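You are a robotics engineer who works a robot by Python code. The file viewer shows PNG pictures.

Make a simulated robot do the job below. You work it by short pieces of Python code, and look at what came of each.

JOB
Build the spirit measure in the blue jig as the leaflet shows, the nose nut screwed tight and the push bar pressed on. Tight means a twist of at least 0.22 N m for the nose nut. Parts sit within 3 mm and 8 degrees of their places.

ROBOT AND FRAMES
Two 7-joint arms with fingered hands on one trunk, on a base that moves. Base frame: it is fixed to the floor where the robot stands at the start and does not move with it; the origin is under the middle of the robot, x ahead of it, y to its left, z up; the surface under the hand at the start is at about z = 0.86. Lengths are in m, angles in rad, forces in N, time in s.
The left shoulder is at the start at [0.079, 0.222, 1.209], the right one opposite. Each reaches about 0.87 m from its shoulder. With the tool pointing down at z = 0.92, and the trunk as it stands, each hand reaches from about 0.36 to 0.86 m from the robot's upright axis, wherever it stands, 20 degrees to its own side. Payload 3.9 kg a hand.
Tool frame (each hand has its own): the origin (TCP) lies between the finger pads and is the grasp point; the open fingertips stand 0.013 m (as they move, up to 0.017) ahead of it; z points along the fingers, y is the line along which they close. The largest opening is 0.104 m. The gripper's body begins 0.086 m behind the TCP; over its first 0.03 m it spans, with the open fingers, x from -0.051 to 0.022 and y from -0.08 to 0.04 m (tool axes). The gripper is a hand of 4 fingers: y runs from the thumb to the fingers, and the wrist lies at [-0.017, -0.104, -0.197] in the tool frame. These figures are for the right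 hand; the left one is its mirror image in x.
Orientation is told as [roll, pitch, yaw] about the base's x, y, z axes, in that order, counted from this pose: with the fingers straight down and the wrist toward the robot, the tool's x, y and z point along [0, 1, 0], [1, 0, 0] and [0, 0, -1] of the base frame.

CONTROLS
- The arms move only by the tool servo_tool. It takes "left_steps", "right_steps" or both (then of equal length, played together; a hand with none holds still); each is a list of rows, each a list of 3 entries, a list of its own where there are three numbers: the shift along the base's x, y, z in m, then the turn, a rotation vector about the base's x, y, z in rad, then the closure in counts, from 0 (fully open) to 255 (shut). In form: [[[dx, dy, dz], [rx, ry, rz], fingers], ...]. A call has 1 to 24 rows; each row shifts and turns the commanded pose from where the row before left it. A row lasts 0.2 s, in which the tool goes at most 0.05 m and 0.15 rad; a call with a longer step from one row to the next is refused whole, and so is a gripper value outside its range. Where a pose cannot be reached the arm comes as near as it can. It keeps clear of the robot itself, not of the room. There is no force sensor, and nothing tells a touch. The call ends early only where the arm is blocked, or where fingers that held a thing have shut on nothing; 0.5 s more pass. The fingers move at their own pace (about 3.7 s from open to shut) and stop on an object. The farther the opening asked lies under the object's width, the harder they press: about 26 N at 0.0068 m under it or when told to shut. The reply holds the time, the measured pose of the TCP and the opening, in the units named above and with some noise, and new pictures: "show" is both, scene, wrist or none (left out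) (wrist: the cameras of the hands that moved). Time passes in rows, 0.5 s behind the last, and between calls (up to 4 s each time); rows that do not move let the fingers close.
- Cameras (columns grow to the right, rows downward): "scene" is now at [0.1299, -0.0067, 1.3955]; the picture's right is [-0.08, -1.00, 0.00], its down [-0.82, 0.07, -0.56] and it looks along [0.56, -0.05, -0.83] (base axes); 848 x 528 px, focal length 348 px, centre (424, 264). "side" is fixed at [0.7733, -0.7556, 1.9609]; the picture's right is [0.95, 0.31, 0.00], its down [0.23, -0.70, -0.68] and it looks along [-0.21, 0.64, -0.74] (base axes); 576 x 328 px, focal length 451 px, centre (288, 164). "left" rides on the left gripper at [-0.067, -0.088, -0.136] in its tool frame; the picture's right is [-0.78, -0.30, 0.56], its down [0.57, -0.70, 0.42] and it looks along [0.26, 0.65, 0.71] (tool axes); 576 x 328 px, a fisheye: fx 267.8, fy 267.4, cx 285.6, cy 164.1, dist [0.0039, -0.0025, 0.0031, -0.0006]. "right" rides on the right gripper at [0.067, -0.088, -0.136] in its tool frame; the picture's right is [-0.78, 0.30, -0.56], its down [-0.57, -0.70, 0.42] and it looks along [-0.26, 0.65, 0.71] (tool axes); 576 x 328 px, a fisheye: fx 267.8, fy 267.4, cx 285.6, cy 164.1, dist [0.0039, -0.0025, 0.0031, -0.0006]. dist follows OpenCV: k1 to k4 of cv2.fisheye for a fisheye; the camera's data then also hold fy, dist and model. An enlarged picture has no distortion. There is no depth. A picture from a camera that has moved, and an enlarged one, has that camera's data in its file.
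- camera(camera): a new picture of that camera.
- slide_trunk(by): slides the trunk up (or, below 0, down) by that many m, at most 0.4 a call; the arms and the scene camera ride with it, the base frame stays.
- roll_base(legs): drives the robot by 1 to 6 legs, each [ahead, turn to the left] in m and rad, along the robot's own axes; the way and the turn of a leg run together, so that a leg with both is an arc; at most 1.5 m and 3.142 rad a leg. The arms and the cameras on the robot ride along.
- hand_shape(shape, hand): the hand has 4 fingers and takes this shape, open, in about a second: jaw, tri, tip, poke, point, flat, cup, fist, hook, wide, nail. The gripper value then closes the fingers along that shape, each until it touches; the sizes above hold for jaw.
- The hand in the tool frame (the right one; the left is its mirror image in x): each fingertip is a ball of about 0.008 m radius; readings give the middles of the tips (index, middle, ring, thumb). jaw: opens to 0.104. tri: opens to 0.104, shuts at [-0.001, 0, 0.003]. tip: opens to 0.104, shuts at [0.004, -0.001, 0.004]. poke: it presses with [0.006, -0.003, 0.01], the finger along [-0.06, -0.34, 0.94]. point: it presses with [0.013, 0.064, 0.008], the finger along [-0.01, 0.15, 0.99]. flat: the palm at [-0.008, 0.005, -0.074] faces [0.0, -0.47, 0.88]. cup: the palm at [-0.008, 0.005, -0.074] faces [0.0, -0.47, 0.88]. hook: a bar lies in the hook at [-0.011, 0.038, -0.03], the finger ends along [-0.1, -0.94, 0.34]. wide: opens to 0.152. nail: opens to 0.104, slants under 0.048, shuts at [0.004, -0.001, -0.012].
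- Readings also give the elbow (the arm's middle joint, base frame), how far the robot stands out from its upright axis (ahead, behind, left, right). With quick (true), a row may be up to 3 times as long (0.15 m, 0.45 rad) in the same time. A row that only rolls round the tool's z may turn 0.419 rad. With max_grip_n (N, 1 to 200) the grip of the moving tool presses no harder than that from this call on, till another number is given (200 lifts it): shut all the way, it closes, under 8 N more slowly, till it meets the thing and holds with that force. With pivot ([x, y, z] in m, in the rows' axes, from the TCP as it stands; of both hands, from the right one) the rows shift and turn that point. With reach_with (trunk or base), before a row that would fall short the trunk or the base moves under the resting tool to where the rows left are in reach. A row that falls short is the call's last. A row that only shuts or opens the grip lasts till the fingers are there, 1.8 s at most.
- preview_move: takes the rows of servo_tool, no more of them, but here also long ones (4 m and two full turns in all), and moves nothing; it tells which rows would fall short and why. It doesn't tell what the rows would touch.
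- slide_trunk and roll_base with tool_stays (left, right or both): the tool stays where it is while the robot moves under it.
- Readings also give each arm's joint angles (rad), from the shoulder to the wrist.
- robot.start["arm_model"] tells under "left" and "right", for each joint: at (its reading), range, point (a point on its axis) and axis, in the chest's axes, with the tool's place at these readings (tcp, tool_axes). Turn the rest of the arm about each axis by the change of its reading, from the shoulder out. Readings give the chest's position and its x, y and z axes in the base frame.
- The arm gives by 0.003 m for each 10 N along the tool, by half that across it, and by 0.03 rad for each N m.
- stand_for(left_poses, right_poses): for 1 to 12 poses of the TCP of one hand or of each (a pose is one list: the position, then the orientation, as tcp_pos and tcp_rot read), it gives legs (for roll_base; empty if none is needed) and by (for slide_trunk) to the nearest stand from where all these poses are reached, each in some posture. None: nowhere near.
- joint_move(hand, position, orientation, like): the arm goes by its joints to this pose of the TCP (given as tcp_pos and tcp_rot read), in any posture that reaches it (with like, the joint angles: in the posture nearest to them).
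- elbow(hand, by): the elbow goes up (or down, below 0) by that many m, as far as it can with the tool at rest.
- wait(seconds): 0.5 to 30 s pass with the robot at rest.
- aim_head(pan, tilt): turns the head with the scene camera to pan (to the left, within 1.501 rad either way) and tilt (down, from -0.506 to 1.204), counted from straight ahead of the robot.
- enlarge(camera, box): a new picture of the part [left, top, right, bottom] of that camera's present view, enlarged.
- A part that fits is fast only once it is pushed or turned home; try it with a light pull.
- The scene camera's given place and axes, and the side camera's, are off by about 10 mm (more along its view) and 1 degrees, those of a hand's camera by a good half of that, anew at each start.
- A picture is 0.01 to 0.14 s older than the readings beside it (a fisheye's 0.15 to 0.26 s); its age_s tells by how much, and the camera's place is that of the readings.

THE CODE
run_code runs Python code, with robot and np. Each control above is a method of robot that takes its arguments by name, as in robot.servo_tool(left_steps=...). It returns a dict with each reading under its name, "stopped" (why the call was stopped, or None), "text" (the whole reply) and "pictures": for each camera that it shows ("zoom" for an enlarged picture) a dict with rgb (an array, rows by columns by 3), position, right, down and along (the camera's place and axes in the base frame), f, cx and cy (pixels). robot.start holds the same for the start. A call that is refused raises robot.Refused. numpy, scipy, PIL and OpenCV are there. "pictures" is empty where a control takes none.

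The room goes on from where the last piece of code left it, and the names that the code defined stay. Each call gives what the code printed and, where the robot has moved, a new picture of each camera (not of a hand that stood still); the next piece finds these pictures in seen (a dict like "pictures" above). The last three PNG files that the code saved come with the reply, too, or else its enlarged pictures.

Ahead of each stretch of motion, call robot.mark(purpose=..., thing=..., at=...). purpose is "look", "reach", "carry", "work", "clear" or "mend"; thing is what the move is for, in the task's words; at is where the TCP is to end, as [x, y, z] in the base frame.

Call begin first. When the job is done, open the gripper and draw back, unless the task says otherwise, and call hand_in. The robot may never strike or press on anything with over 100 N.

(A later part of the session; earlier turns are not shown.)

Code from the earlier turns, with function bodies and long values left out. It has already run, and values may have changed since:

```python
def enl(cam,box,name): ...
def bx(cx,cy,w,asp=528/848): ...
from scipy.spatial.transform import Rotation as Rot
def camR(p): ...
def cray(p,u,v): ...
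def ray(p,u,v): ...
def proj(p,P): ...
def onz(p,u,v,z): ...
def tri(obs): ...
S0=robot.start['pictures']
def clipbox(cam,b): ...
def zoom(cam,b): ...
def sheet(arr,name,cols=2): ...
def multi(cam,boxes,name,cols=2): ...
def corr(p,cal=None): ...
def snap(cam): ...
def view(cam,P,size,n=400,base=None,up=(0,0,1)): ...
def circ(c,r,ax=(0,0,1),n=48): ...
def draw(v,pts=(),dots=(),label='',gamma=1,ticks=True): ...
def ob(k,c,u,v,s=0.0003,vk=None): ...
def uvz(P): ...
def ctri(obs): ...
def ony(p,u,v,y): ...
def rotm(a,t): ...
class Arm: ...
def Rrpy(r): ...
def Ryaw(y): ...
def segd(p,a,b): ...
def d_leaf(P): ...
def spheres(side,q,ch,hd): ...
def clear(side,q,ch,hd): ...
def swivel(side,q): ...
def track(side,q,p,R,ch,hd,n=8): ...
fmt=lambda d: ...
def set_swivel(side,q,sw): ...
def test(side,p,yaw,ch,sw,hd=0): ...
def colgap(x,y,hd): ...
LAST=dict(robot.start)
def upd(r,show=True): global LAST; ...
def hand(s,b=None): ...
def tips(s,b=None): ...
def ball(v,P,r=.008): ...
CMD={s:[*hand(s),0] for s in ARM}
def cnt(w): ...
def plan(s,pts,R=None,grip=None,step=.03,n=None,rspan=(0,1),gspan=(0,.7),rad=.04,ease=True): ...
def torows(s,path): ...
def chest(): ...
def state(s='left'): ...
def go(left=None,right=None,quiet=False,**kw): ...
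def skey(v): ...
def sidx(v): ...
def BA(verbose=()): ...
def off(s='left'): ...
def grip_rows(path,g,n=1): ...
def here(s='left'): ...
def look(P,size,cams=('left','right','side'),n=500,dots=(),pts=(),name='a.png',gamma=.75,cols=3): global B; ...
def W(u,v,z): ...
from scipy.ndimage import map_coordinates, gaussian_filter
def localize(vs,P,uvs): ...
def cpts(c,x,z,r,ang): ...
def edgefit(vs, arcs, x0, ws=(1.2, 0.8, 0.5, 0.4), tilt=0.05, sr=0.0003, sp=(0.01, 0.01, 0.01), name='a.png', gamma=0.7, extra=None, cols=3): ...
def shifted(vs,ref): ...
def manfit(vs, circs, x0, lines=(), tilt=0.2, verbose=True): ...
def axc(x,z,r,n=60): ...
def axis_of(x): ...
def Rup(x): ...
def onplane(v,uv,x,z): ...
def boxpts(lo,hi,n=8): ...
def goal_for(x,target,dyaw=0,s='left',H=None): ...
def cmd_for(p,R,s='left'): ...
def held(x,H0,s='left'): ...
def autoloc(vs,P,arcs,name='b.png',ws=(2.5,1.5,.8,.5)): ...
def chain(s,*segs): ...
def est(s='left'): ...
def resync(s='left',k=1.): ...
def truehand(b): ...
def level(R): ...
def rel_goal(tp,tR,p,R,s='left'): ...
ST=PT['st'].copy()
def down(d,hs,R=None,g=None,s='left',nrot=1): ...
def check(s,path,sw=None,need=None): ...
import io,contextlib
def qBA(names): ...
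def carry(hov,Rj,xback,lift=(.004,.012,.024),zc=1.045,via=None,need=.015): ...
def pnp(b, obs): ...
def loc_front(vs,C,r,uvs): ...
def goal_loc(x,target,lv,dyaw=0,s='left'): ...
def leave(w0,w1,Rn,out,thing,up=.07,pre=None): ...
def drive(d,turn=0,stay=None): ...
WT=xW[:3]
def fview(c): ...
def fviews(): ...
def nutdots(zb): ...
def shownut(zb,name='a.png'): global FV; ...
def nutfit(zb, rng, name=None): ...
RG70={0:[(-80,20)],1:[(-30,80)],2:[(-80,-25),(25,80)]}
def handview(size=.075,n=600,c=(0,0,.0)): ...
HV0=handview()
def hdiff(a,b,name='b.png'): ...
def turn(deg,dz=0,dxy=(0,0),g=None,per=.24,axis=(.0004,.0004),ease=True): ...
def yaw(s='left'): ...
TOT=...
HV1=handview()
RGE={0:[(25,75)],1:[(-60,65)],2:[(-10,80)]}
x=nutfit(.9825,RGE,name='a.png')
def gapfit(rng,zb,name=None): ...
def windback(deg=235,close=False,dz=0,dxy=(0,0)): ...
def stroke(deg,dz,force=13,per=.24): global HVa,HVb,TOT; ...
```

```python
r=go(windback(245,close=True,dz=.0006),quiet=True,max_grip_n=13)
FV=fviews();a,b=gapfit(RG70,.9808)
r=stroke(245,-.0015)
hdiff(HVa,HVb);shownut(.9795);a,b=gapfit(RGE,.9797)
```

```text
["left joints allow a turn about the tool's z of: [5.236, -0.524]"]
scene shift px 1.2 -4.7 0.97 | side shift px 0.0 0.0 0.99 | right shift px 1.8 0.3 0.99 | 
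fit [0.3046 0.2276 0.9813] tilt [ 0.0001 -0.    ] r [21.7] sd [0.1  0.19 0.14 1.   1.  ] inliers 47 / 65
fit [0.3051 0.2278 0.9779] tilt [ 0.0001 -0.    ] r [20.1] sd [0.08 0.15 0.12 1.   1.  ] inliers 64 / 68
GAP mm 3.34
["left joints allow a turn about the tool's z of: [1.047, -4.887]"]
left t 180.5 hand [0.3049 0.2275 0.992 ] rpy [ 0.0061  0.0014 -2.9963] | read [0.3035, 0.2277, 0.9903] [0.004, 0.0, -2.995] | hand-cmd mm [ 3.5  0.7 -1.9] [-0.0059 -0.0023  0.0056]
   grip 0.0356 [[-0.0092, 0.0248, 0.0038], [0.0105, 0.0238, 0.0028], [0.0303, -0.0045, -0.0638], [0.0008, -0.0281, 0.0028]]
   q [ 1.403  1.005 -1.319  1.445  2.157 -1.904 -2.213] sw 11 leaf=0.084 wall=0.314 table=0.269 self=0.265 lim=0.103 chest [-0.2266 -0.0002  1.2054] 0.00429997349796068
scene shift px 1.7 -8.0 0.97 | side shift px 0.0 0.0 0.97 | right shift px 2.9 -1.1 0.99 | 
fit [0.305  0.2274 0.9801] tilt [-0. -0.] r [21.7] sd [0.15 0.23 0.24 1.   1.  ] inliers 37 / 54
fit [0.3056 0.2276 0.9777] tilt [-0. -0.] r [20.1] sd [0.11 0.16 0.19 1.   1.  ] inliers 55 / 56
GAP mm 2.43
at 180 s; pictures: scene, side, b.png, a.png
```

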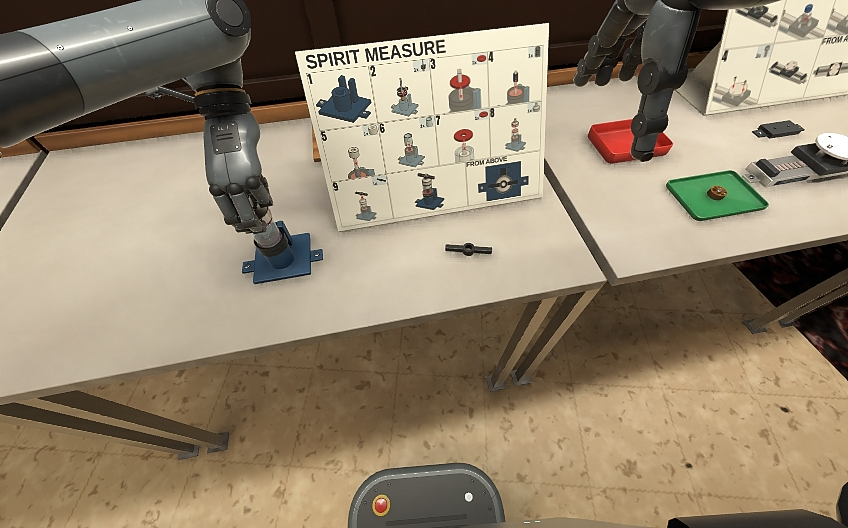

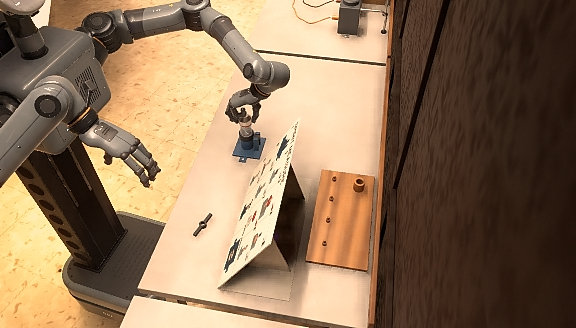

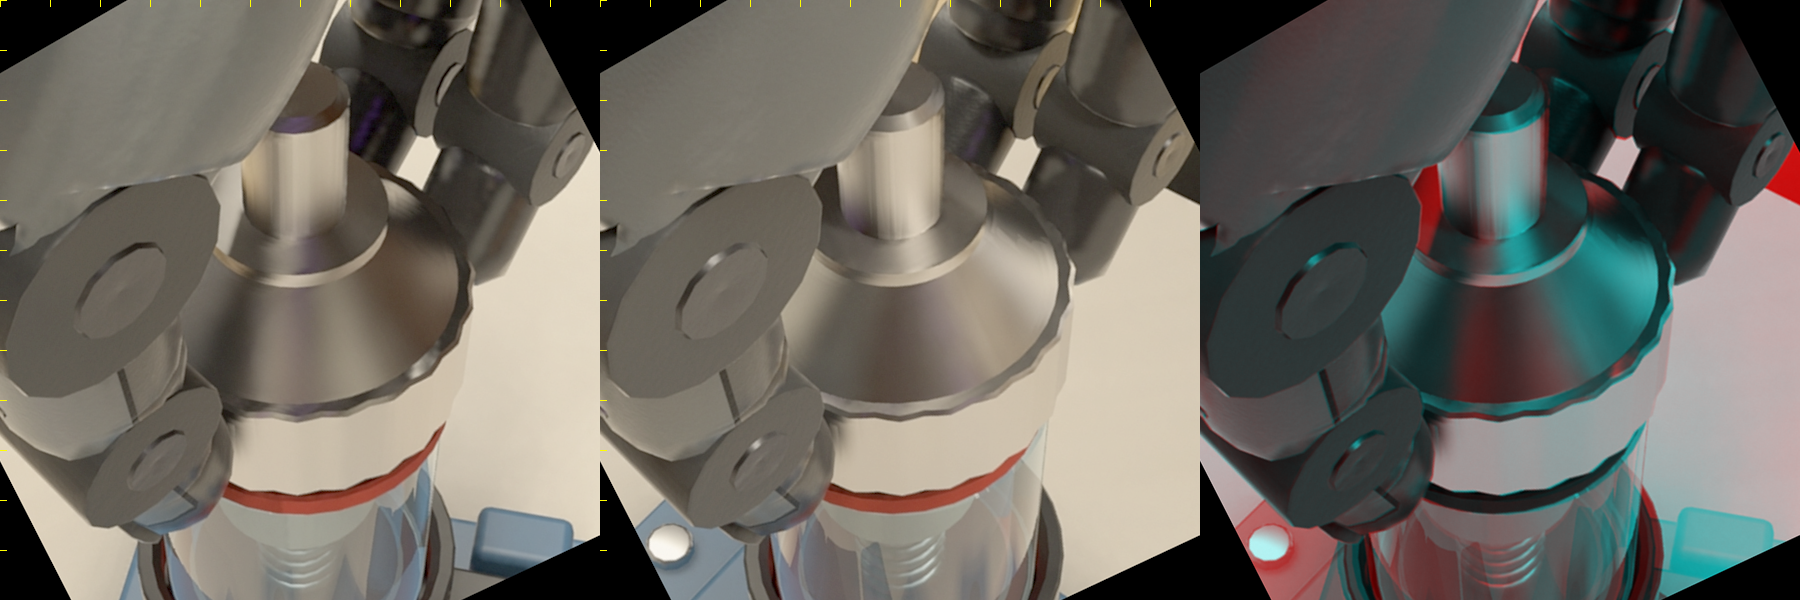

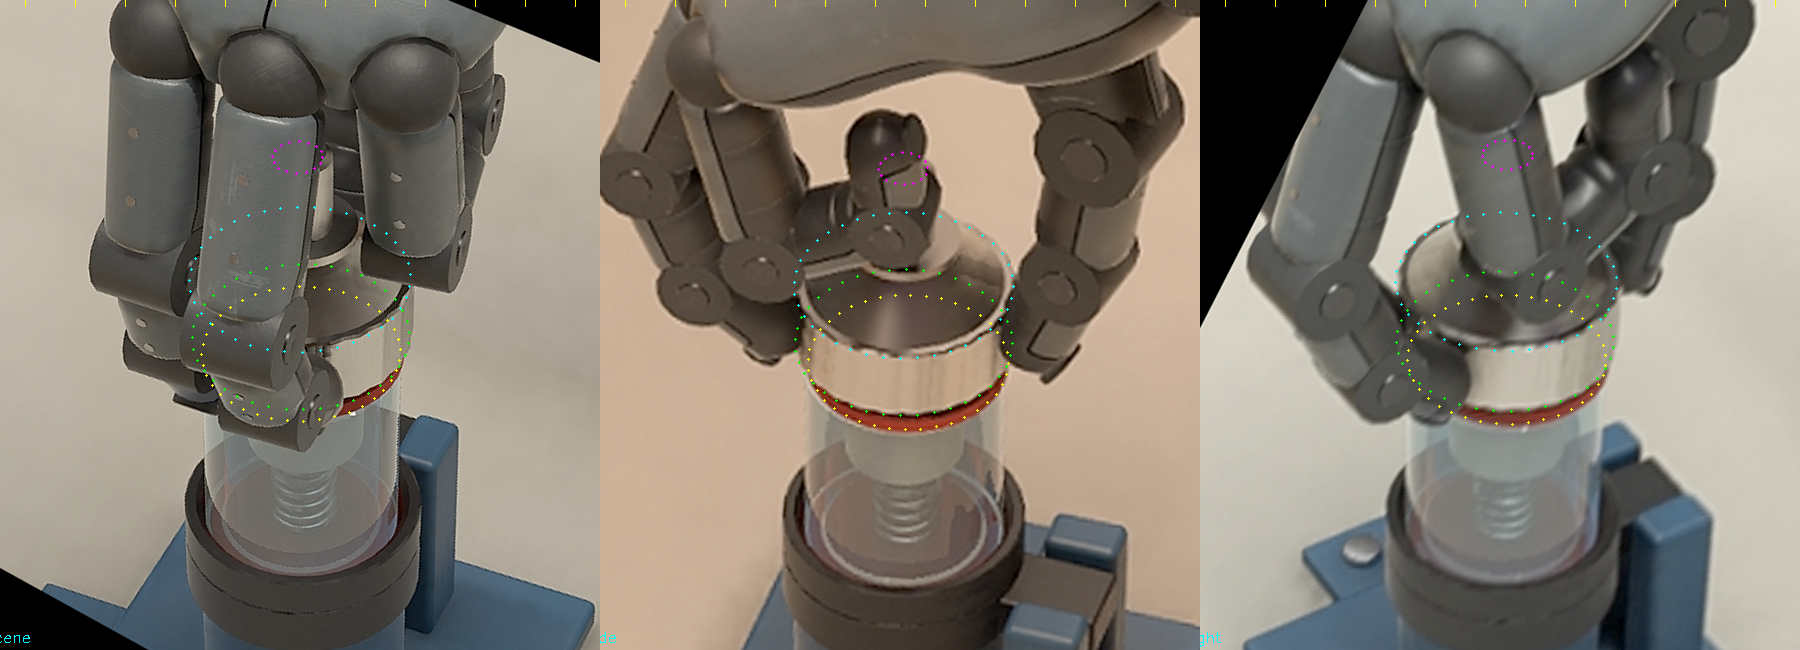

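```python
r=go(windback(247,close=True,dz=.0011),quiet=True,max_grip_n=13)
FV=fviews();a,b=gapfit(RG70,.9803)
r=stroke(247,-.0013)
hdiff(HVa,HVb);FV=fviews();a,b=gapfit(RGE,.9793)
```

```text
["left joints allow a turn about the tool's z of: [5.236, -0.524]"]
scene shift px -0.6 -6.9 0.97 | side shift px 0.0 0.0 0.98 | right shift px 1.6 -0.8 0.99 | 
fit [0.3045 0.2279 0.9804] tilt [0. 0.] r [21.7] sd [0.09 0.19 0.13 1.   1.  ] inliers 41 / 60
fit [0.305  0.2278 0.978 ] tilt [0. 0.] r [20.1] sd [0.08 0.16 0.12 1.   1.  ] inliers 59 / 64
GAP mm 2.46
["left joints allow a turn about the tool's z of: [1.047, -4.887]"]
left t 190.8 hand [0.3046 0.2272 0.9912] rpy [ 0.0065  0.0032 -2.9945] | read [0.3027, 0.2283, 0.9894] [0.005, 0.001, -2.993] | hand-cmd mm [ 3.2  0.4 -2.6] [-0.006  -0.0041  0.0074]
   grip 0.0347 [[-0.0092, 0.0248, 0.0038], [0.0116, 0.0256, 0.0043], [0.0298, -0.0042, -0.0642], [0.0011, -0.0278, 0.0024]]
   q [ 1.429  1.009 -1.365  1.443  2.176 -1.883 -2.227] sw 13 leaf=0.084 wall=0.315 table=0.268 self=0.264 lim=0.124 chest [-0.2274 -0.0015  1.2067] 0.004399971605663162
scene shift px -0.4 -5.1 0.97 | side shift px 0.0 0.0 0.97 | right shift px 1.8 -2.3 0.99 | 
fit [0.3049 0.2275 0.9799] tilt [-0.  0.] r [21.7] sd [0.16 0.22 0.25 1.   1.  ] inliers 31 / 52
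fit [0.3055 0.2277 0.9783] tilt [-0.  0.] r [20.1] sd [0.14 0.2  0.23 1.   1.  ] inliers 39 / 56
GAP mm 1.57
at 191 s; pictures: scene, side, b.png
```

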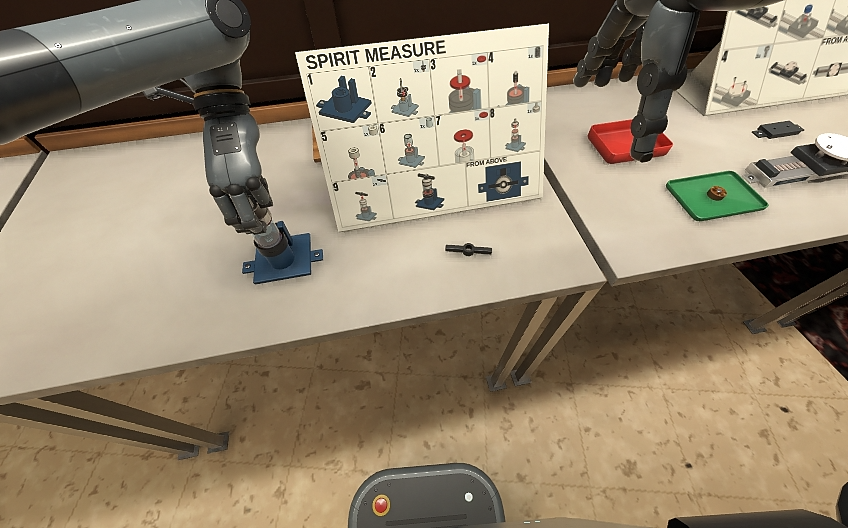

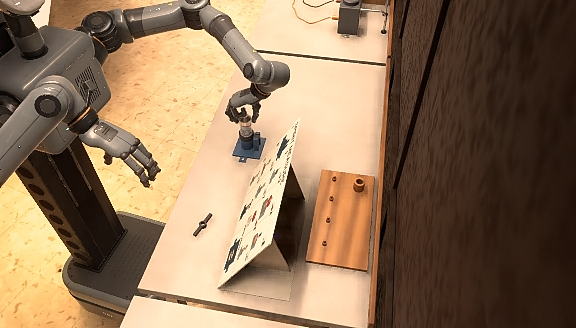

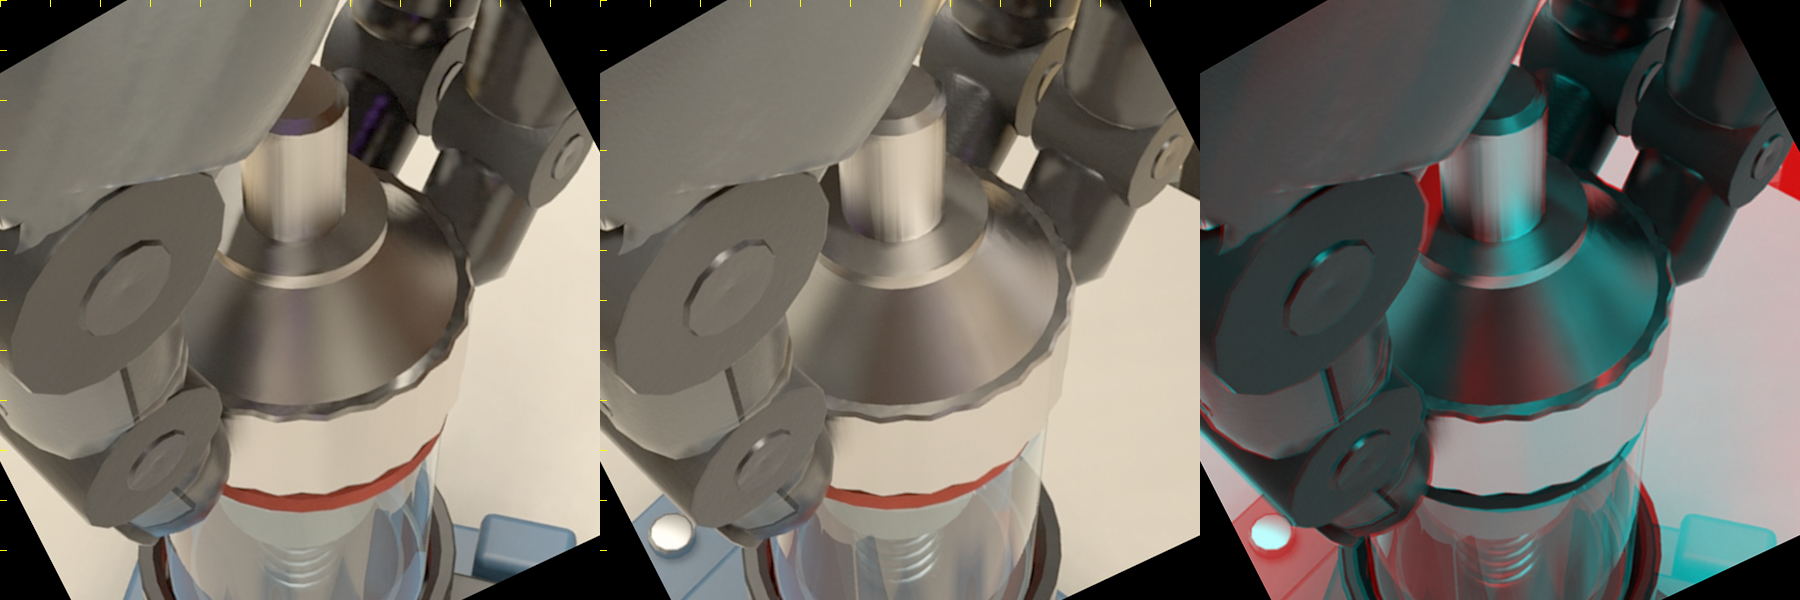

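```python
r=go(windback(247,close=True,dz=.0009),quiet=True,max_grip_n=13)
FV=fviews();a,b=gapfit(RG70,.9795)
r=stroke(247,-.0013)
hdiff(HVa,HVb);FV=fviews();a,b=gapfit(RGE,.9785)
```

```text
["left joints allow a turn about the tool's z of: [5.236, -0.524]"]
scene shift px 1.5 -0.3 0.97 | side shift px 0.0 0.0 0.98 | right shift px 0.1 1.8 0.99 | 
fit [0.3041 0.2272 0.9798] tilt [ 0. -0.] r [21.7] sd [0.1  0.22 0.15 1.   1.  ] inliers 39 / 60
fit [0.3047 0.2274 0.9783] tilt [ 0. -0.] r [20.1] sd [0.12 0.23 0.17 1.   1.  ] inliers 43 / 61
GAP mm 1.55
["left joints allow a turn about the tool's z of: [1.047, -4.887]"]
left t 201.3 hand [0.3051 0.2281 0.9917] rpy [ 0.0016  0.0012 -2.9954] | read [0.3041, 0.2292, 0.9898] [0.002, -0.001, -2.997] | hand-cmd mm [ 3.6  1.3 -1.6] [-0.0014 -0.0014  0.0065]
   grip 0.0359 [[-0.0093, 0.0244, 0.0036], [0.0116, 0.0256, 0.0043], [0.0296, -0.0057, -0.0636], [0.0005, -0.0276, 0.0032]]
   q [ 1.431  1.005 -1.367  1.44   2.176 -1.887 -2.227] sw 14 leaf=0.082 wall=0.313 table=0.268 self=0.264 lim=0.120 chest [-0.2257 -0.0011  1.2066] 0.004399971605663162
scene shift px 0.7 -5.9 0.97 | side shift px 0.0 0.0 0.96 | right shift px 2.1 -3.0 0.99 | 
fit [0.3053 0.2276 0.9786] tilt [-0.  0.] r [21.7] sd [0.15 0.22 0.24 1.   1.  ] inliers 32 / 51
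fit [0.306  0.2275 0.9783] tilt [-0.  0.] r [20.1] sd [0.12 0.17 0.19 1.   1.  ] inliers 54 / 56
GAP mm 0.30
at 201 s; pictures: scene, side, b.png
```

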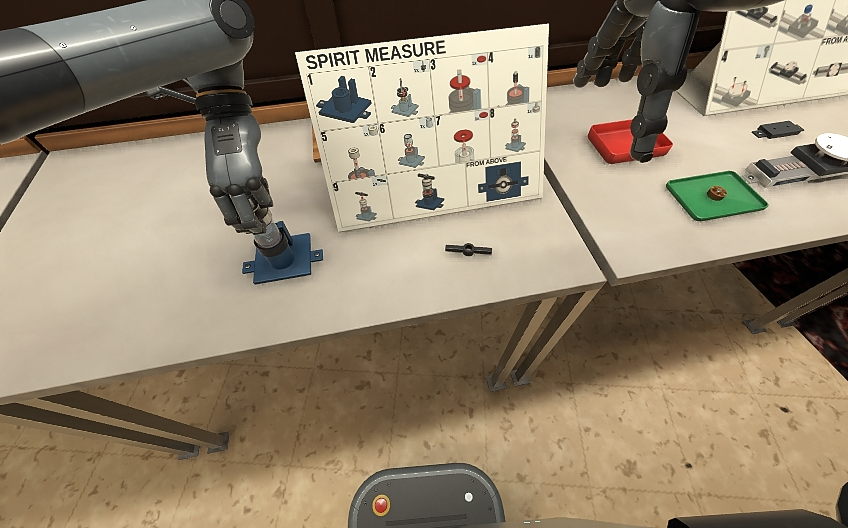

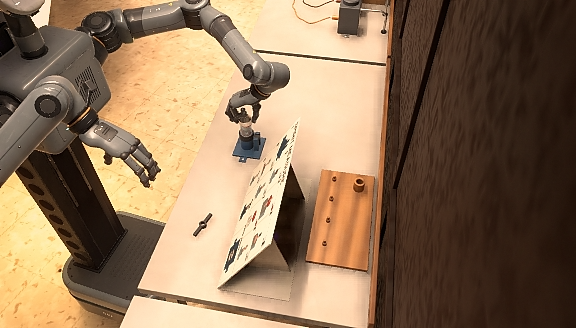

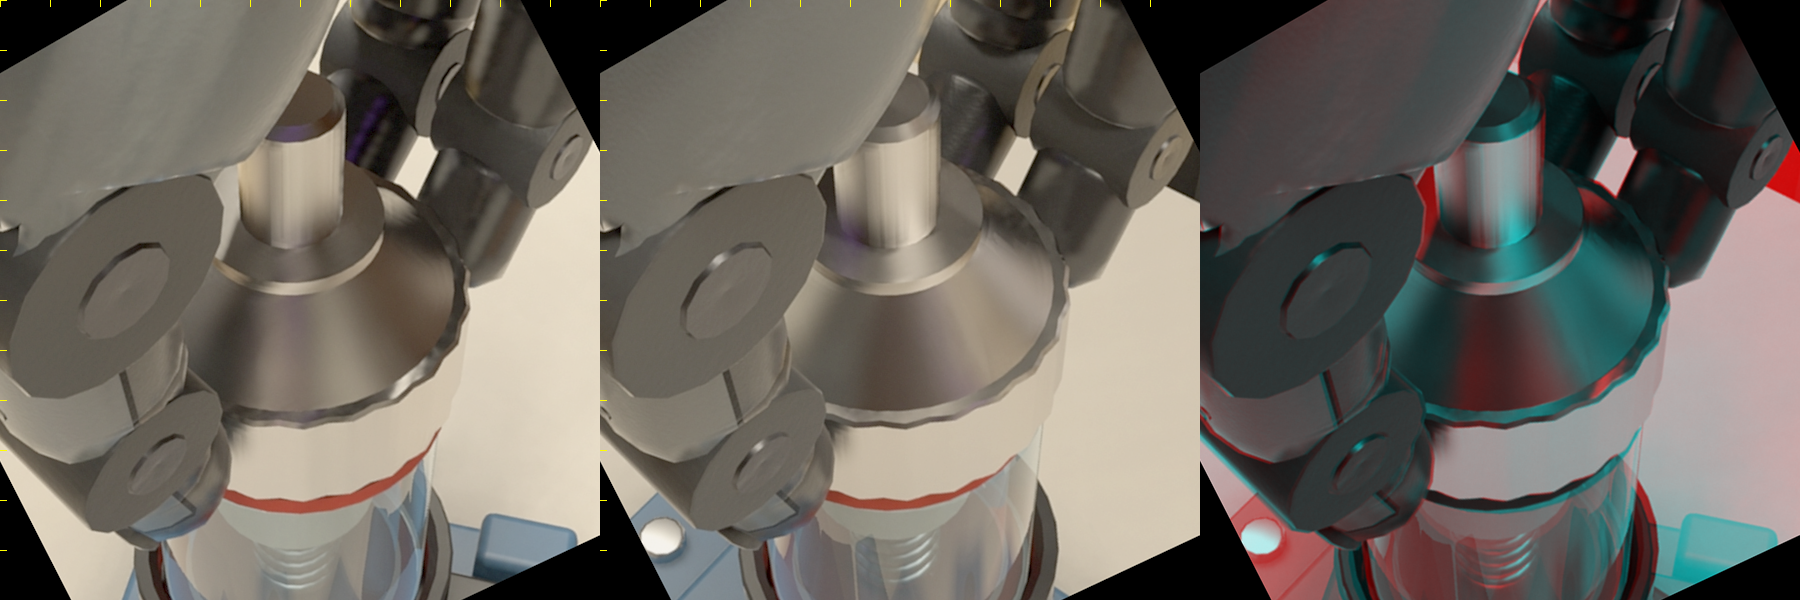

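```python
B00=dict(S0['left'],cam='left');HP0,HR0=hand('left',B00)
def knurl(v,N=None,quiet=False):
    f=io.StringIO()
    with contextlib.redirect_stdout(f):
        x=edgefit([v],[(.0273,.0108,{0:[(-50,100)]}),(0,.0217,{0:[(-20,55)]})],HP0+HR0@[.0008,.0002,.0125],ws=(1.5,1,.6),tilt=.003,sr=.0001,sp=(.001,.001,.002),name=None)
    c=corr(v);ang=np.arange(-21,58,.25);rs=np.arange(.0205,.0231,.00004);g=gaussian_filter(v['rgb'][...,1].astype(float),.8);Pf=[]
    for r_ in rs: u=proj(c,cpts(c,x,0,r_,ang));Pf.append(map_coordinates(g,[u[:,1]-.5,u[:,0]-.5],order=1))
    Pf=np.array(Pf);d=np.maximum(0,Pf[:-4]-Pf[4:])**4;e=(d*rs[2:-2,None]).sum(0)/d.sum(0)*1000;t=np.radians(ang);best=None
    for n in([N] if N else range(16,36)):
        M=np.c_[np.cos(n*t),np.sin(n*t),np.ones_like(t),t,t*t];co=np.linalg.lstsq(M,e,rcond=None)[0];am=np.hypot(*co[:2])
        if best is None or am>best[0]: best=(am,n,np.degrees(np.arctan2(co[1],co[0]))/n,np.std(e-M@co))
    if not quiet: print('knurl amp %.3f N %d phase %.2f deg res %.3f'%best,'bottom in tool',HR0.T@(x[:3]-HP0))
    return best[2]
for v in(HV0,HV1,HVa,HVb): knurl(v)
```

```text
knurl amp 0.208 N 24 phase -1.97 deg res 0.024 bottom in tool [-0.0003 -0.0006  0.0132]
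knurl amp 0.213 N 24 phase -1.08 deg res 0.044 bottom in tool [-0.0006 -0.0001  0.0118]
knurl amp 0.216 N 24 phase 3.15 deg res 0.019 bottom in tool [ 0.0006 -0.0008  0.0113]
knurl amp 0.219 N 23 phase 5.28 deg res 0.153 bottom in tool [ 0.0009 -0.0009  0.0115]
at 201 s; pictures: none, as the robot has not moved
```

```python
def knurl(v,quiet=False):
    f=io.StringIO()
    with contextlib.redirect_stdout(f):
        x=edgefit([v],[(.0273,.0108,{0:[(-50,100)]}),(0,.0217,{0:[(-20,55)]})],HP0+HR0@[.0006,-.0005,.0118],ws=(1.2,.9,.6),tilt=.003,sr=.0001,sp=(.001,.001,.002),name=None)
    c=corr(v);ang=np.arange(-19,42,.25);g=gaussian_filter(v['rgb'][...,1].astype(float),.8);t=np.radians(ang);o=[]
    for z,sg in((0,1),(.0153,-1)):
        rs=np.arange(.0207,.0228,.00004);Pf=[]
        for r_ in rs: u=proj(c,cpts(c,x,z,r_,ang));Pf.append(map_coordinates(g,[u[:,1]-.5,u[:,0]-.5],order=1))
        Pf=np.array(Pf);d=np.maximum(0,sg*(Pf[:-4]-Pf[4:]))**6+1e-9;e=(d*rs[2:-2,None]).sum(0)/d.sum(0)*1000
        M=np.c_[np.cos(24*t),np.sin(24*t),np.ones_like(t),t,t*t];co=np.linalg.lstsq(M,e,rcond=None)[0];o.append((np.std(e-M@co),np.degrees(np.arctan2(co[1],co[0]))/24,np.hypot(*co[:2])))
    if not quiet: print('knurl (res,phase,amp)',np.round(o,2).tolist(),'bottom in tool',HR0.T@(x[:3]-HP0))
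    return min(o)[1]
for v in(HV0,HV1,HVa,HVb): knurl(v)
def yawerr():
    p,R=hand('left');a=Rot.from_matrix(R@CMD['left'][1].T).as_rotvec()[2];b=Rot.from_matrix(Rrpy(LAST['left_tcp_rot'])@CMD['left'][1].T).as_rotvec()[2];return round(a,4),round(b,4)
r=go(windback(247,close=True,dz=.0005),quiet=True,max_grip_n=13)
HVa=handview();ph0=ph=knurl(HVa);print('yawerr',yawerr())
robot.mark(purpose='work',thing='nose nut: tighten it',at=[*ST[:2],.99])
for i in range(6):
    r=go(turn(-41,dz=-.0002,per=.2,ease=False),quiet=True);TOT+=41
    HVb=handview();p1=knurl(HVb);dp=(p1-ph+7.5)%15-7.5;ph=p1
    print('TOT',TOT,'yaw',round(yaw()),'slip mod 15: %.2f'%dp,'yawerr',yawerr(),LAST['left_fingertips'])
    if abs(dp)>1 or r['stopped']: break
hdiff(HVa,HVb);shownut(.978)
```

```text
knurl (res,phase,amp) [[0.02, -1.92, 0.21], [0.16, -2.47, 0.35]] bottom in tool [-0.0005 -0.0009  0.0127]
knurl (res,phase,amp) [[0.02, -0.99, 0.2], [0.08, -0.93, 0.21]] bottom in tool [-0.0008 -0.0003  0.0114]
knurl (res,phase,amp) [[0.02, 3.28, 0.22], [0.15, 2.99, 0.24]] bottom in tool [ 0.0004 -0.0012  0.0108]
knurl (res,phase,amp) [[0.02, 5.03, 0.21], [0.16, 3.65, 0.17]] bottom in tool [ 0.0007 -0.0012  0.0111]
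["left joints allow a turn about the tool's z of: [5.236, -0.524]"]
knurl (res,phase,amp) [[0.39, 4.81, 0.28], [0.34, 5.2, 0.22]] bottom in tool [-0.0002 -0.0002  0.0115]
yawerr (np.float64(0.0021), np.float64(0.001))
["left joints allow a turn about the tool's z of: [4.538, -1.222]"]
knurl (res,phase,amp) [[0.04, -2.2, 0.07], [0.06, -1.92, 0.07]] bottom in tool [0.0001 0.0002 0.0121]
TOT 1257 yaw 34 slip mod 15: -7.40 yawerr (np.float64(-0.0024), np.float64(-0.0024)) [[-0.0085, 0.0248, 0.0035], [0.0116, 0.0256, 0.0043], [0.0298, -0.005, -0.0637], [0.0, -0.0261, 0.0037]]
scene shift px -0.1 -8.9 0.97 | side shift px 0.0 0.0 0.97 | right shift px 0.0 -1.0 0.99 |
at 209 s; pictures: scene, left, side, b.png, a.png
```

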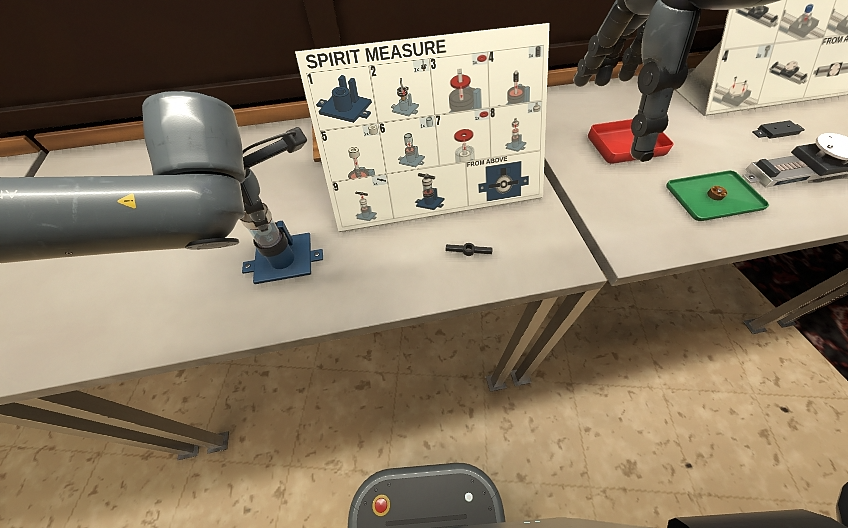

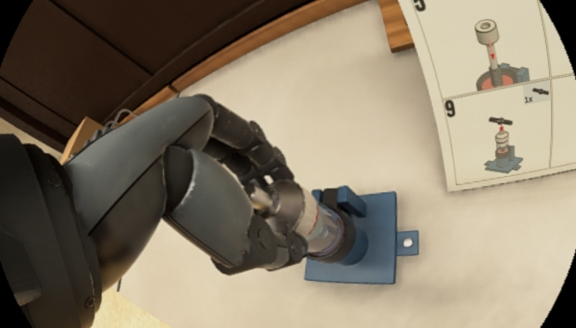

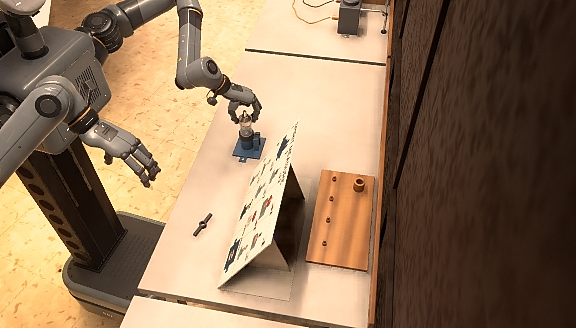

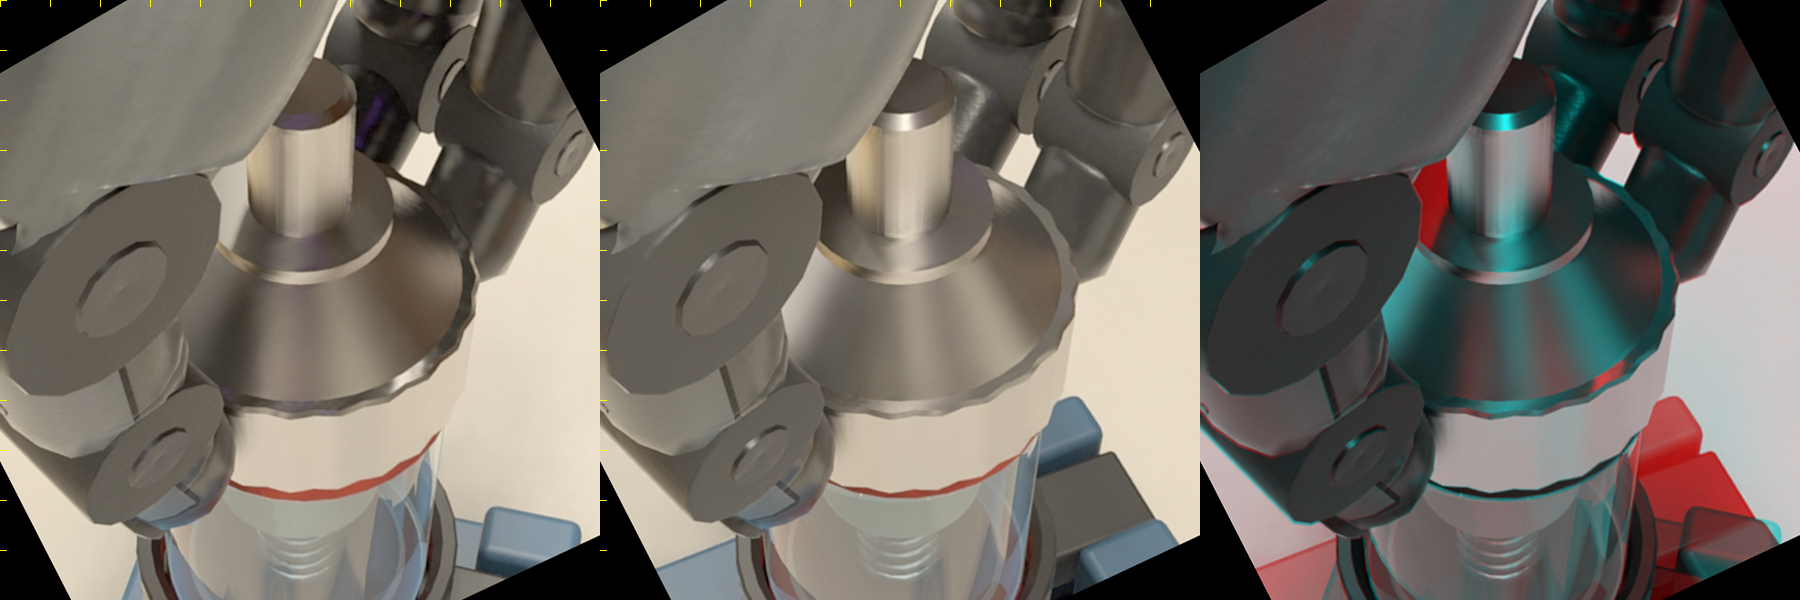

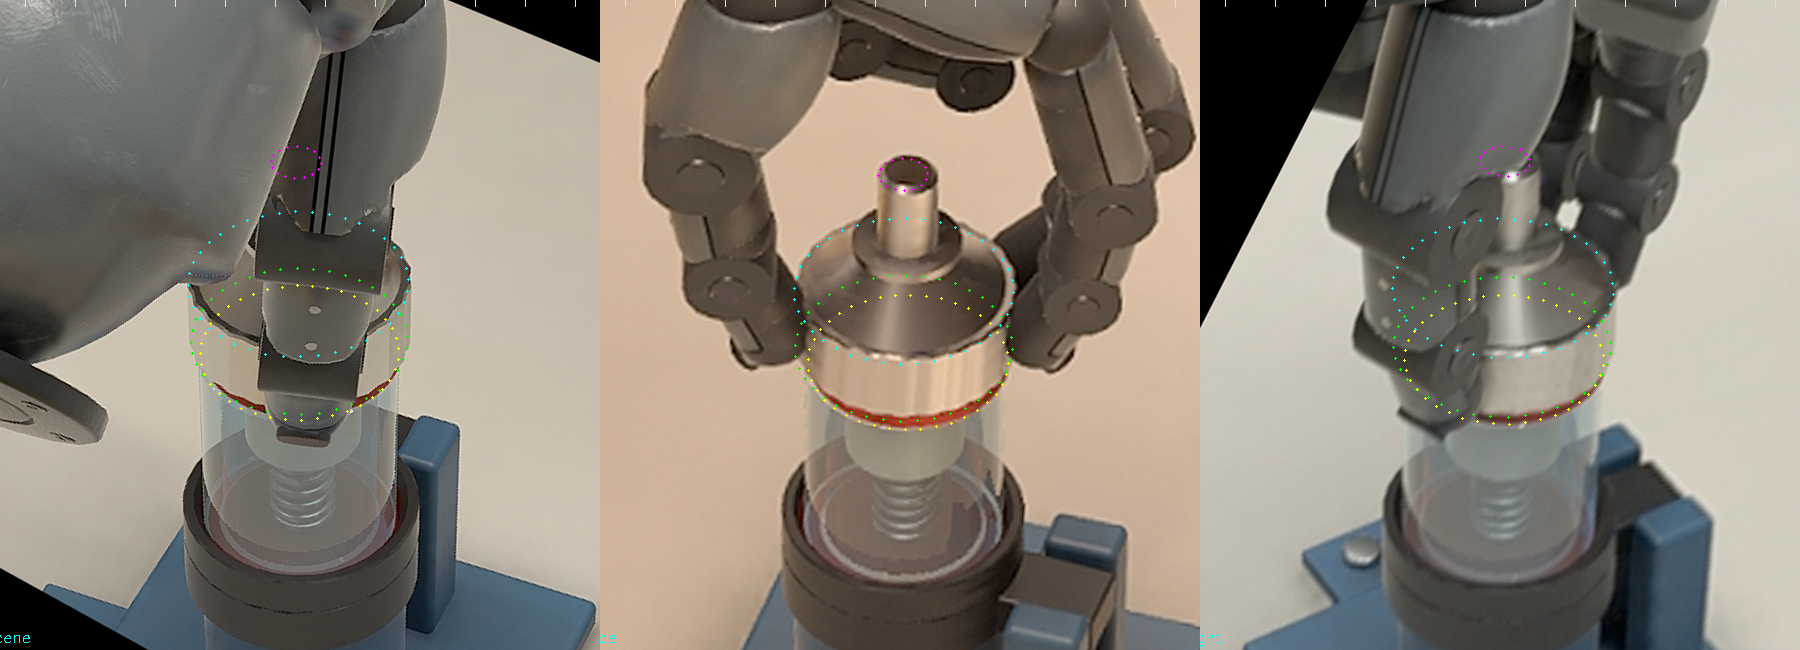

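```python
def knurl(v,quiet=False):
    im=gaussian_filter(v['rgb'].astype(float),(.6,.6,0));red=(im[...,0]-im[...,1])/(im[...,0]+10);pts=[]
    for x in range(238,415):
        c=red[430:525,x];b=np.median(c[:6]) if x<400 else .05
        if c.max()<.25: continue
        th=b+.12;j=np.argmax(c>th)
        if j>0: pts.append((x+.5,430.5+j-1+(th-c[j-1])/(c[j]-c[j-1])))
    C=HP0+HR0@[.0005,-.0005,.011];Q=np.array([onz(corr(v),a,b,C[2]) for a,b in pts])-C;a=(corr(v)['position']-C)[:2]
    t=np.arctan2(a[0]*Q[:,1]-a[1]*Q[:,0],Q[:,:2]@a);e=np.linalg.norm(Q[:,:2],axis=1)*1000
    M=np.c_[np.cos(24*t),np.sin(24*t),np.ones_like(t),t,t*t];w=np.ones(len(t))
    for i in range(4): co=np.linalg.lstsq(M*w[:,None],e*w,rcond=None)[0];w=1/np.sqrt(1+((e-M@co)/.08)**2)
    ph=np.degrees(np.arctan2(co[1],co[0]))/24-np.degrees(co[3]/21.7)
    if not quiet: print('knurl amp %.2f phase %.2f res %.3f n %d lateral %.2f'%(np.hypot(*co[:2]),ph,np.median(abs(e-M@co)),len(t),co[3]))
    return ph
ph0=knurl(HVa);ph=knurl(HVb)
def tighten(n,deg=41,thr=1.2):
    global TOT,ph,HVb,HVp
    for i in range(n):
        r=go(turn(-deg,dz=-.0002*deg/41,per=.2,ease=False),quiet=True);TOT+=deg
        HVp=HVb;HVb=handview();p1=knurl(HVb);dp=(p1-ph+7.5)%15-7.5;ph=p1
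        print('TOT',TOT,'yaw',round(yaw()),'slip mod 15: %.2f'%dp,'yawerr',*yawerr(),LAST['left_fingertips'])
        if abs(dp)>thr or r['stopped']: break
if abs(ph-ph0)<2: tighten(5)
hdiff(HVp,HVb);shownut(.978)
```

```text
knurl amp 0.21 phase -2.60 res 0.034 n 177 lateral 0.52
knurl amp 0.20 phase -2.67 res 0.038 n 177 lateral 0.52
["left joints allow a turn about the tool's z of: [3.84, -1.92]"]
knurl amp 0.21 phase -2.70 res 0.033 n 140 lateral 0.48
TOT 1298 yaw -7 slip mod 15: -0.03 yawerr -0.0022 -0.0018 [[-0.0085, 0.0248, 0.0035], [0.0116, 0.0256, 0.0043], [0.0298, -0.005, -0.0637], [0.0, -0.0261, 0.0037]]
["left joints allow a turn about the tool's z of: [3.142, -2.618]"]
knurl amp 0.23 phase -2.77 res 0.022 n 78 lateral 0.43
TOT 1339 yaw -48 slip mod 15: -0.07 yawerr 0.0035 0.0038 [[-0.0085, 0.0248, 0.0035], [0.0116, 0.0256, 0.0043], [0.0298, -0.005, -0.0637], [0.0, -0.0261, 0.0037]]
["left joints allow a turn about the tool's z of: [2.443, -3.316]"]
knurl amp 0.23 phase -2.74 res 0.026 n 105 lateral 0.50
TOT 1380 yaw -89 slip mod 15: 0.03 yawerr -0.0009 -0.0017 [[-0.0085, 0.0248, 0.0035], [0.0116, 0.0256, 0.0043], [0.0298, -0.005, -0.0637], [0.0, -0.0261, 0.0037]]
["left joints allow a turn about the tool's z of: [1.745, -4.014]"]
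knurl amp 0.21 phase -2.29 res 0.028 n 134 lateral 0.41
TOT 1421 yaw -130 slip mod 15: 0.45 yawerr 0.0033 0.0019 [[-0.0085, 0.0248, 0.0035], [0.0116, 0.0256, 0.0043], [0.0298, -0.005, -0.0637], [0.0, -0.0261, 0.0037]]
["left joints allow a turn about the tool's z of: [1.047, -4.712]"]
knurl amp 0.22 phase -1.66 res 0.021 n 156 lateral 0.61
TOT 1462 yaw -171 slip mod 15: 0.63 yawerr 0.0047 0.0035 [[-0.0085, 0.0248, 0.0035], [0.0116, 0.0256, 0.0043], [0.0298, -0.005, -0.0637], [0.0, -0.0261, 0.0037]]
scene shift px -0.9 -10.9 0.97 | side shift px 0.0 0.0 0.97 | right shift px -0.4 -7.1 0.99 |
at 216 s; pictures: scene, left, side, b.png, a.png
```

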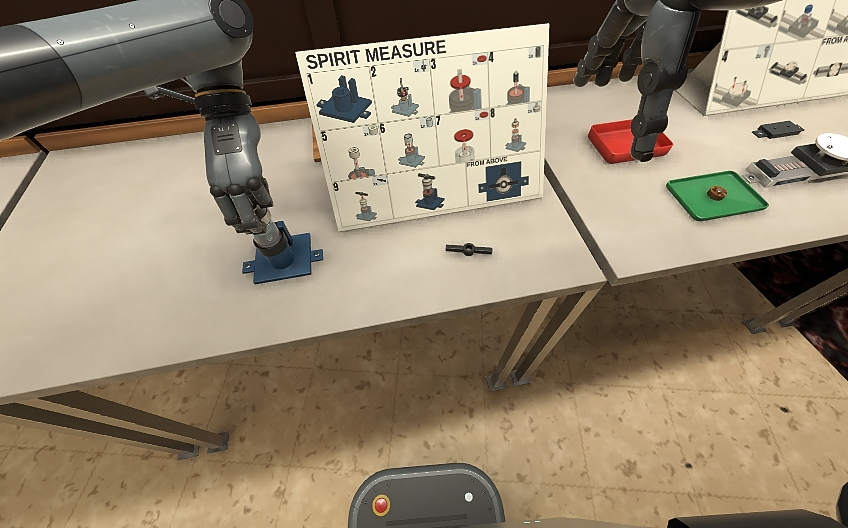

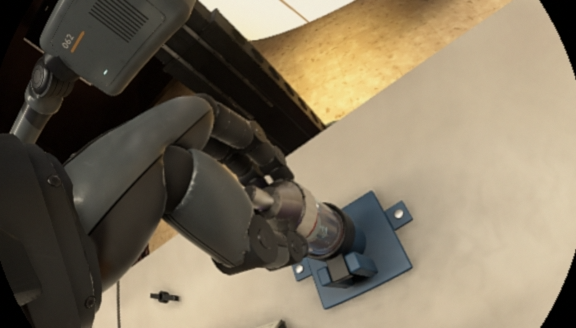

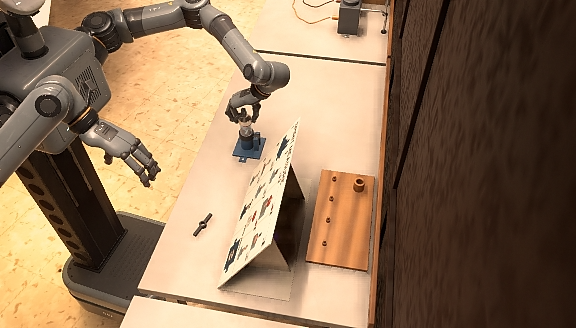

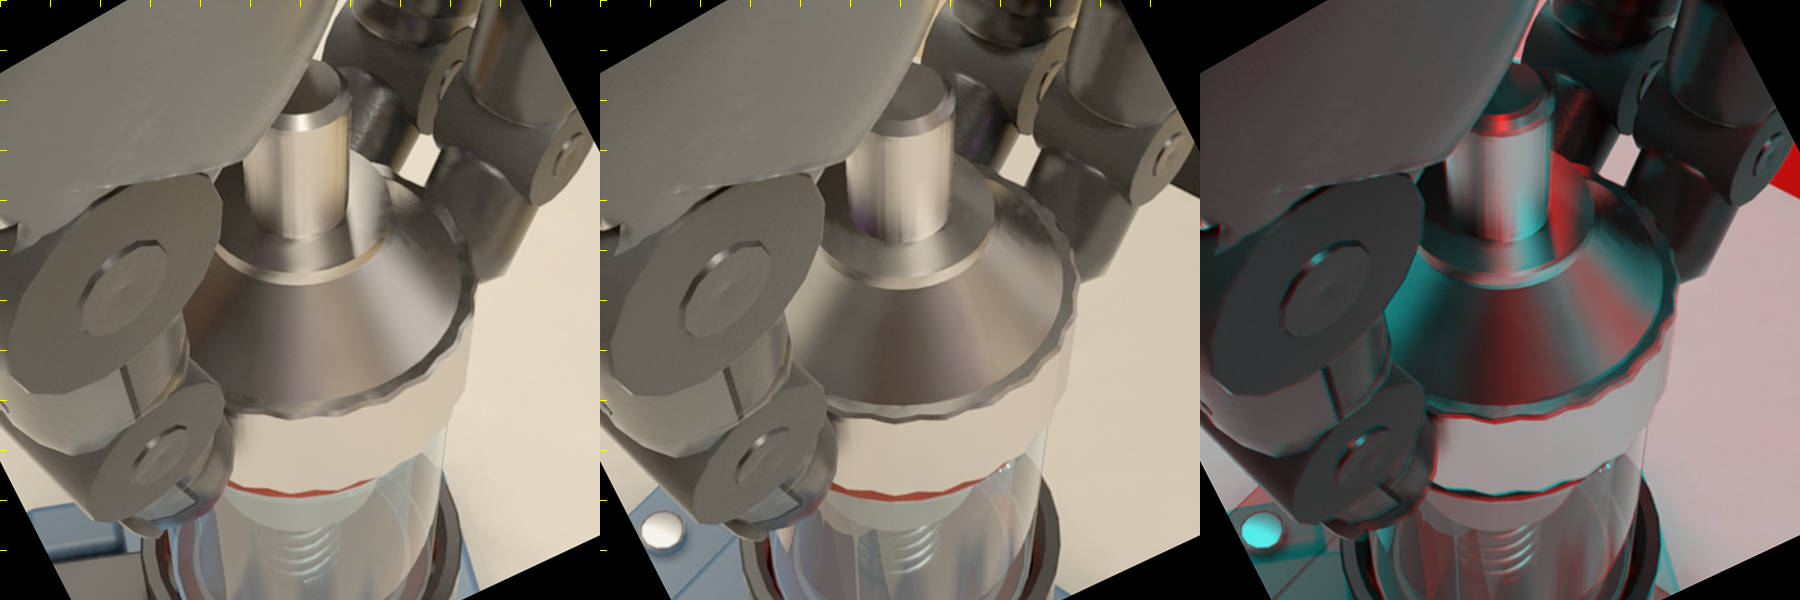

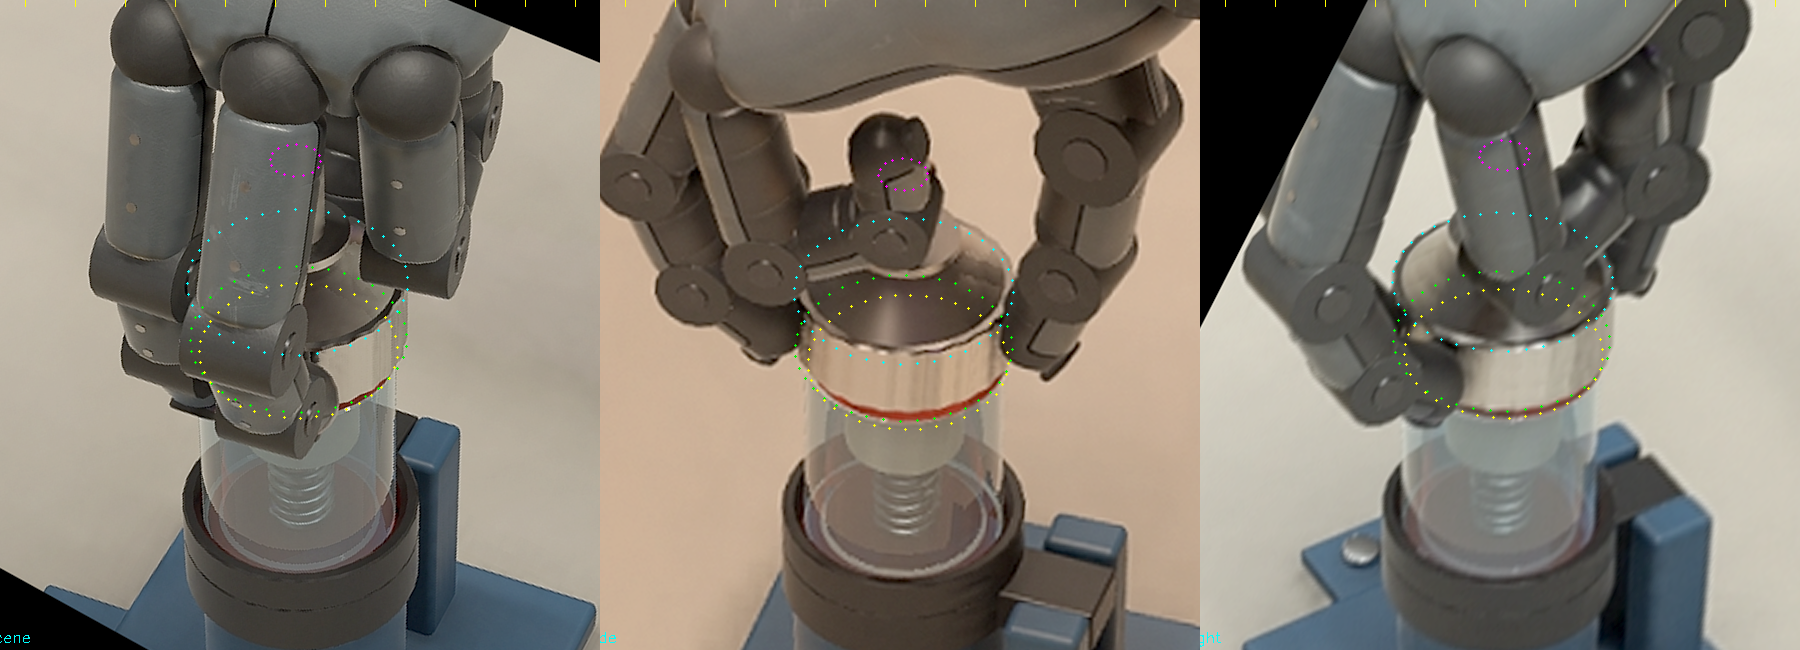

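```python
state()
p0,R0_,g=CMD['left']
P=chain('left',lambda:[(p0-[0,0,.0016],R0_,g)],lambda:windback(246,close=True))
r=go(P,max_grip_n=13)
FV=fviews();a,b=gapfit(RG70,.978)
HVa=HVb=handview();ph0=ph=knurl(HVa);print('yawerr',*yawerr())
def tighten(n,deg=41,thr=1.2,dz=-.0003):
    global TOT,ph,HVb,HVp
    for i in range(n):
        P=[(p+[0,0,dz],R,g) for p,R,g in turn(-deg,per=.2,ease=False,axis=(0,0))]
        r=go(P,quiet=True);TOT+=deg
        HVp=HVb;HVb=handview()
        try: p1=knurl(HVb)
        except Exception as e: print('no knurl');break
        dp=(p1-ph+7.5)%15-7.5;ph=p1
        print('TOT',TOT,'yaw',round(yaw()),'slip mod 15: %.2f'%dp,'yawerr',*yawerr(),'z',round(est()[0][2],4),LAST['left_fingertips'])
        if abs(dp)>thr or r['stopped']: break
tighten(3)
hdiff(HVp,HVb);shownut(.9775)
```

```text
left t 215.6 hand [0.3048 0.2273 0.9928] rpy [ 0.0023 -0.0027 -2.9798] | read [0.3032, 0.2276, 0.9908] [0.002, -0.002, -2.981] | hand-cmd mm [3.4 0.5 0.2] [-0.0027  0.0022  0.0047]
   grip 0.0354 [[-0.0085, 0.0248, 0.0035], [0.0116, 0.0256, 0.0043], [0.0298, -0.005, -0.0637], [0.0, -0.0261, 0.0037]]
   q [ 1.447  1.007 -1.389  1.435  2.196 -1.874 -2.224] sw 15 leaf=0.083 wall=0.312 table=0.268 self=0.264 lim=0.133 chest [-0.2258 -0.0006  1.2064] 0.004399971605663162
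["left joints allow a turn about the tool's z of: [5.236, -0.524]"]
left t 221.8 hand [0.304  0.2265 0.9898] rpy [0.0015 0.001  1.307 ] | read [0.3025, 0.227, 0.988] [0.001, 0.001, 1.306] | hand-cmd mm [ 2.6  0.6 -1.2] [-0.0005  0.0017 -0.002 ]
   grip 0.0352 [[-0.0085, 0.0248, 0.0035], [0.0116, 0.0256, 0.0043], [0.0303, -0.0069, -0.0591], [0.0, -0.0282, 0.0026]]
   q [ 1.482  1.175 -1.566  2.136  1.232 -1.806  2.564] sw 14 leaf=0.123 wall=0.422 table=0.267 self=0.205 lim=0.201 chest [-0.2258 -0.0008  1.207 ] 0.00429997349796068
scene shift px -0.8 -1.4 0.97 | side shift px 0.0 0.0 0.98 | right shift px -0.2 0.3 0.99 | 
fit [0.3042 0.2277 0.9781] tilt [ 0. -0.] r [21.7] sd [0.1  0.23 0.15 1.   1.  ] inliers 38 / 59
fit [0.3048 0.2273 0.9785] tilt [-0.0001  0.    ] r [20.1] sd [0.09 0.21 0.16 1.   1.  ] inliers 41 / 56
GAP mm -0.36
knurl amp 0.21 phase -7.00 res 0.018 n 177 lateral 0.29
yawerr -0.002 -0.003
["left joints allow a turn about the tool's z of: [4.538, -1.222]"]
knurl amp 0.23 phase -1.52 res 0.020 n 142 lateral 0.87
TOT 1503 yaw 34 slip mod 15: 5.49 yawerr 0.0081 0.0056 z 0.9891 [[-0.0085, 0.0248, 0.0035], [0.0116, 0.0236, 0.0039], [0.0291, -0.0054, -0.0645], [-0.0021, -0.0274, 0.0029]]
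scene shift px 1.3 -2.2 0.97 | side shift px 0.0 0.0 0.97 | right shift px 3.1 0.6 0.99 |
at 223 s; pictures: scene, left, side, b.png, a.png
```

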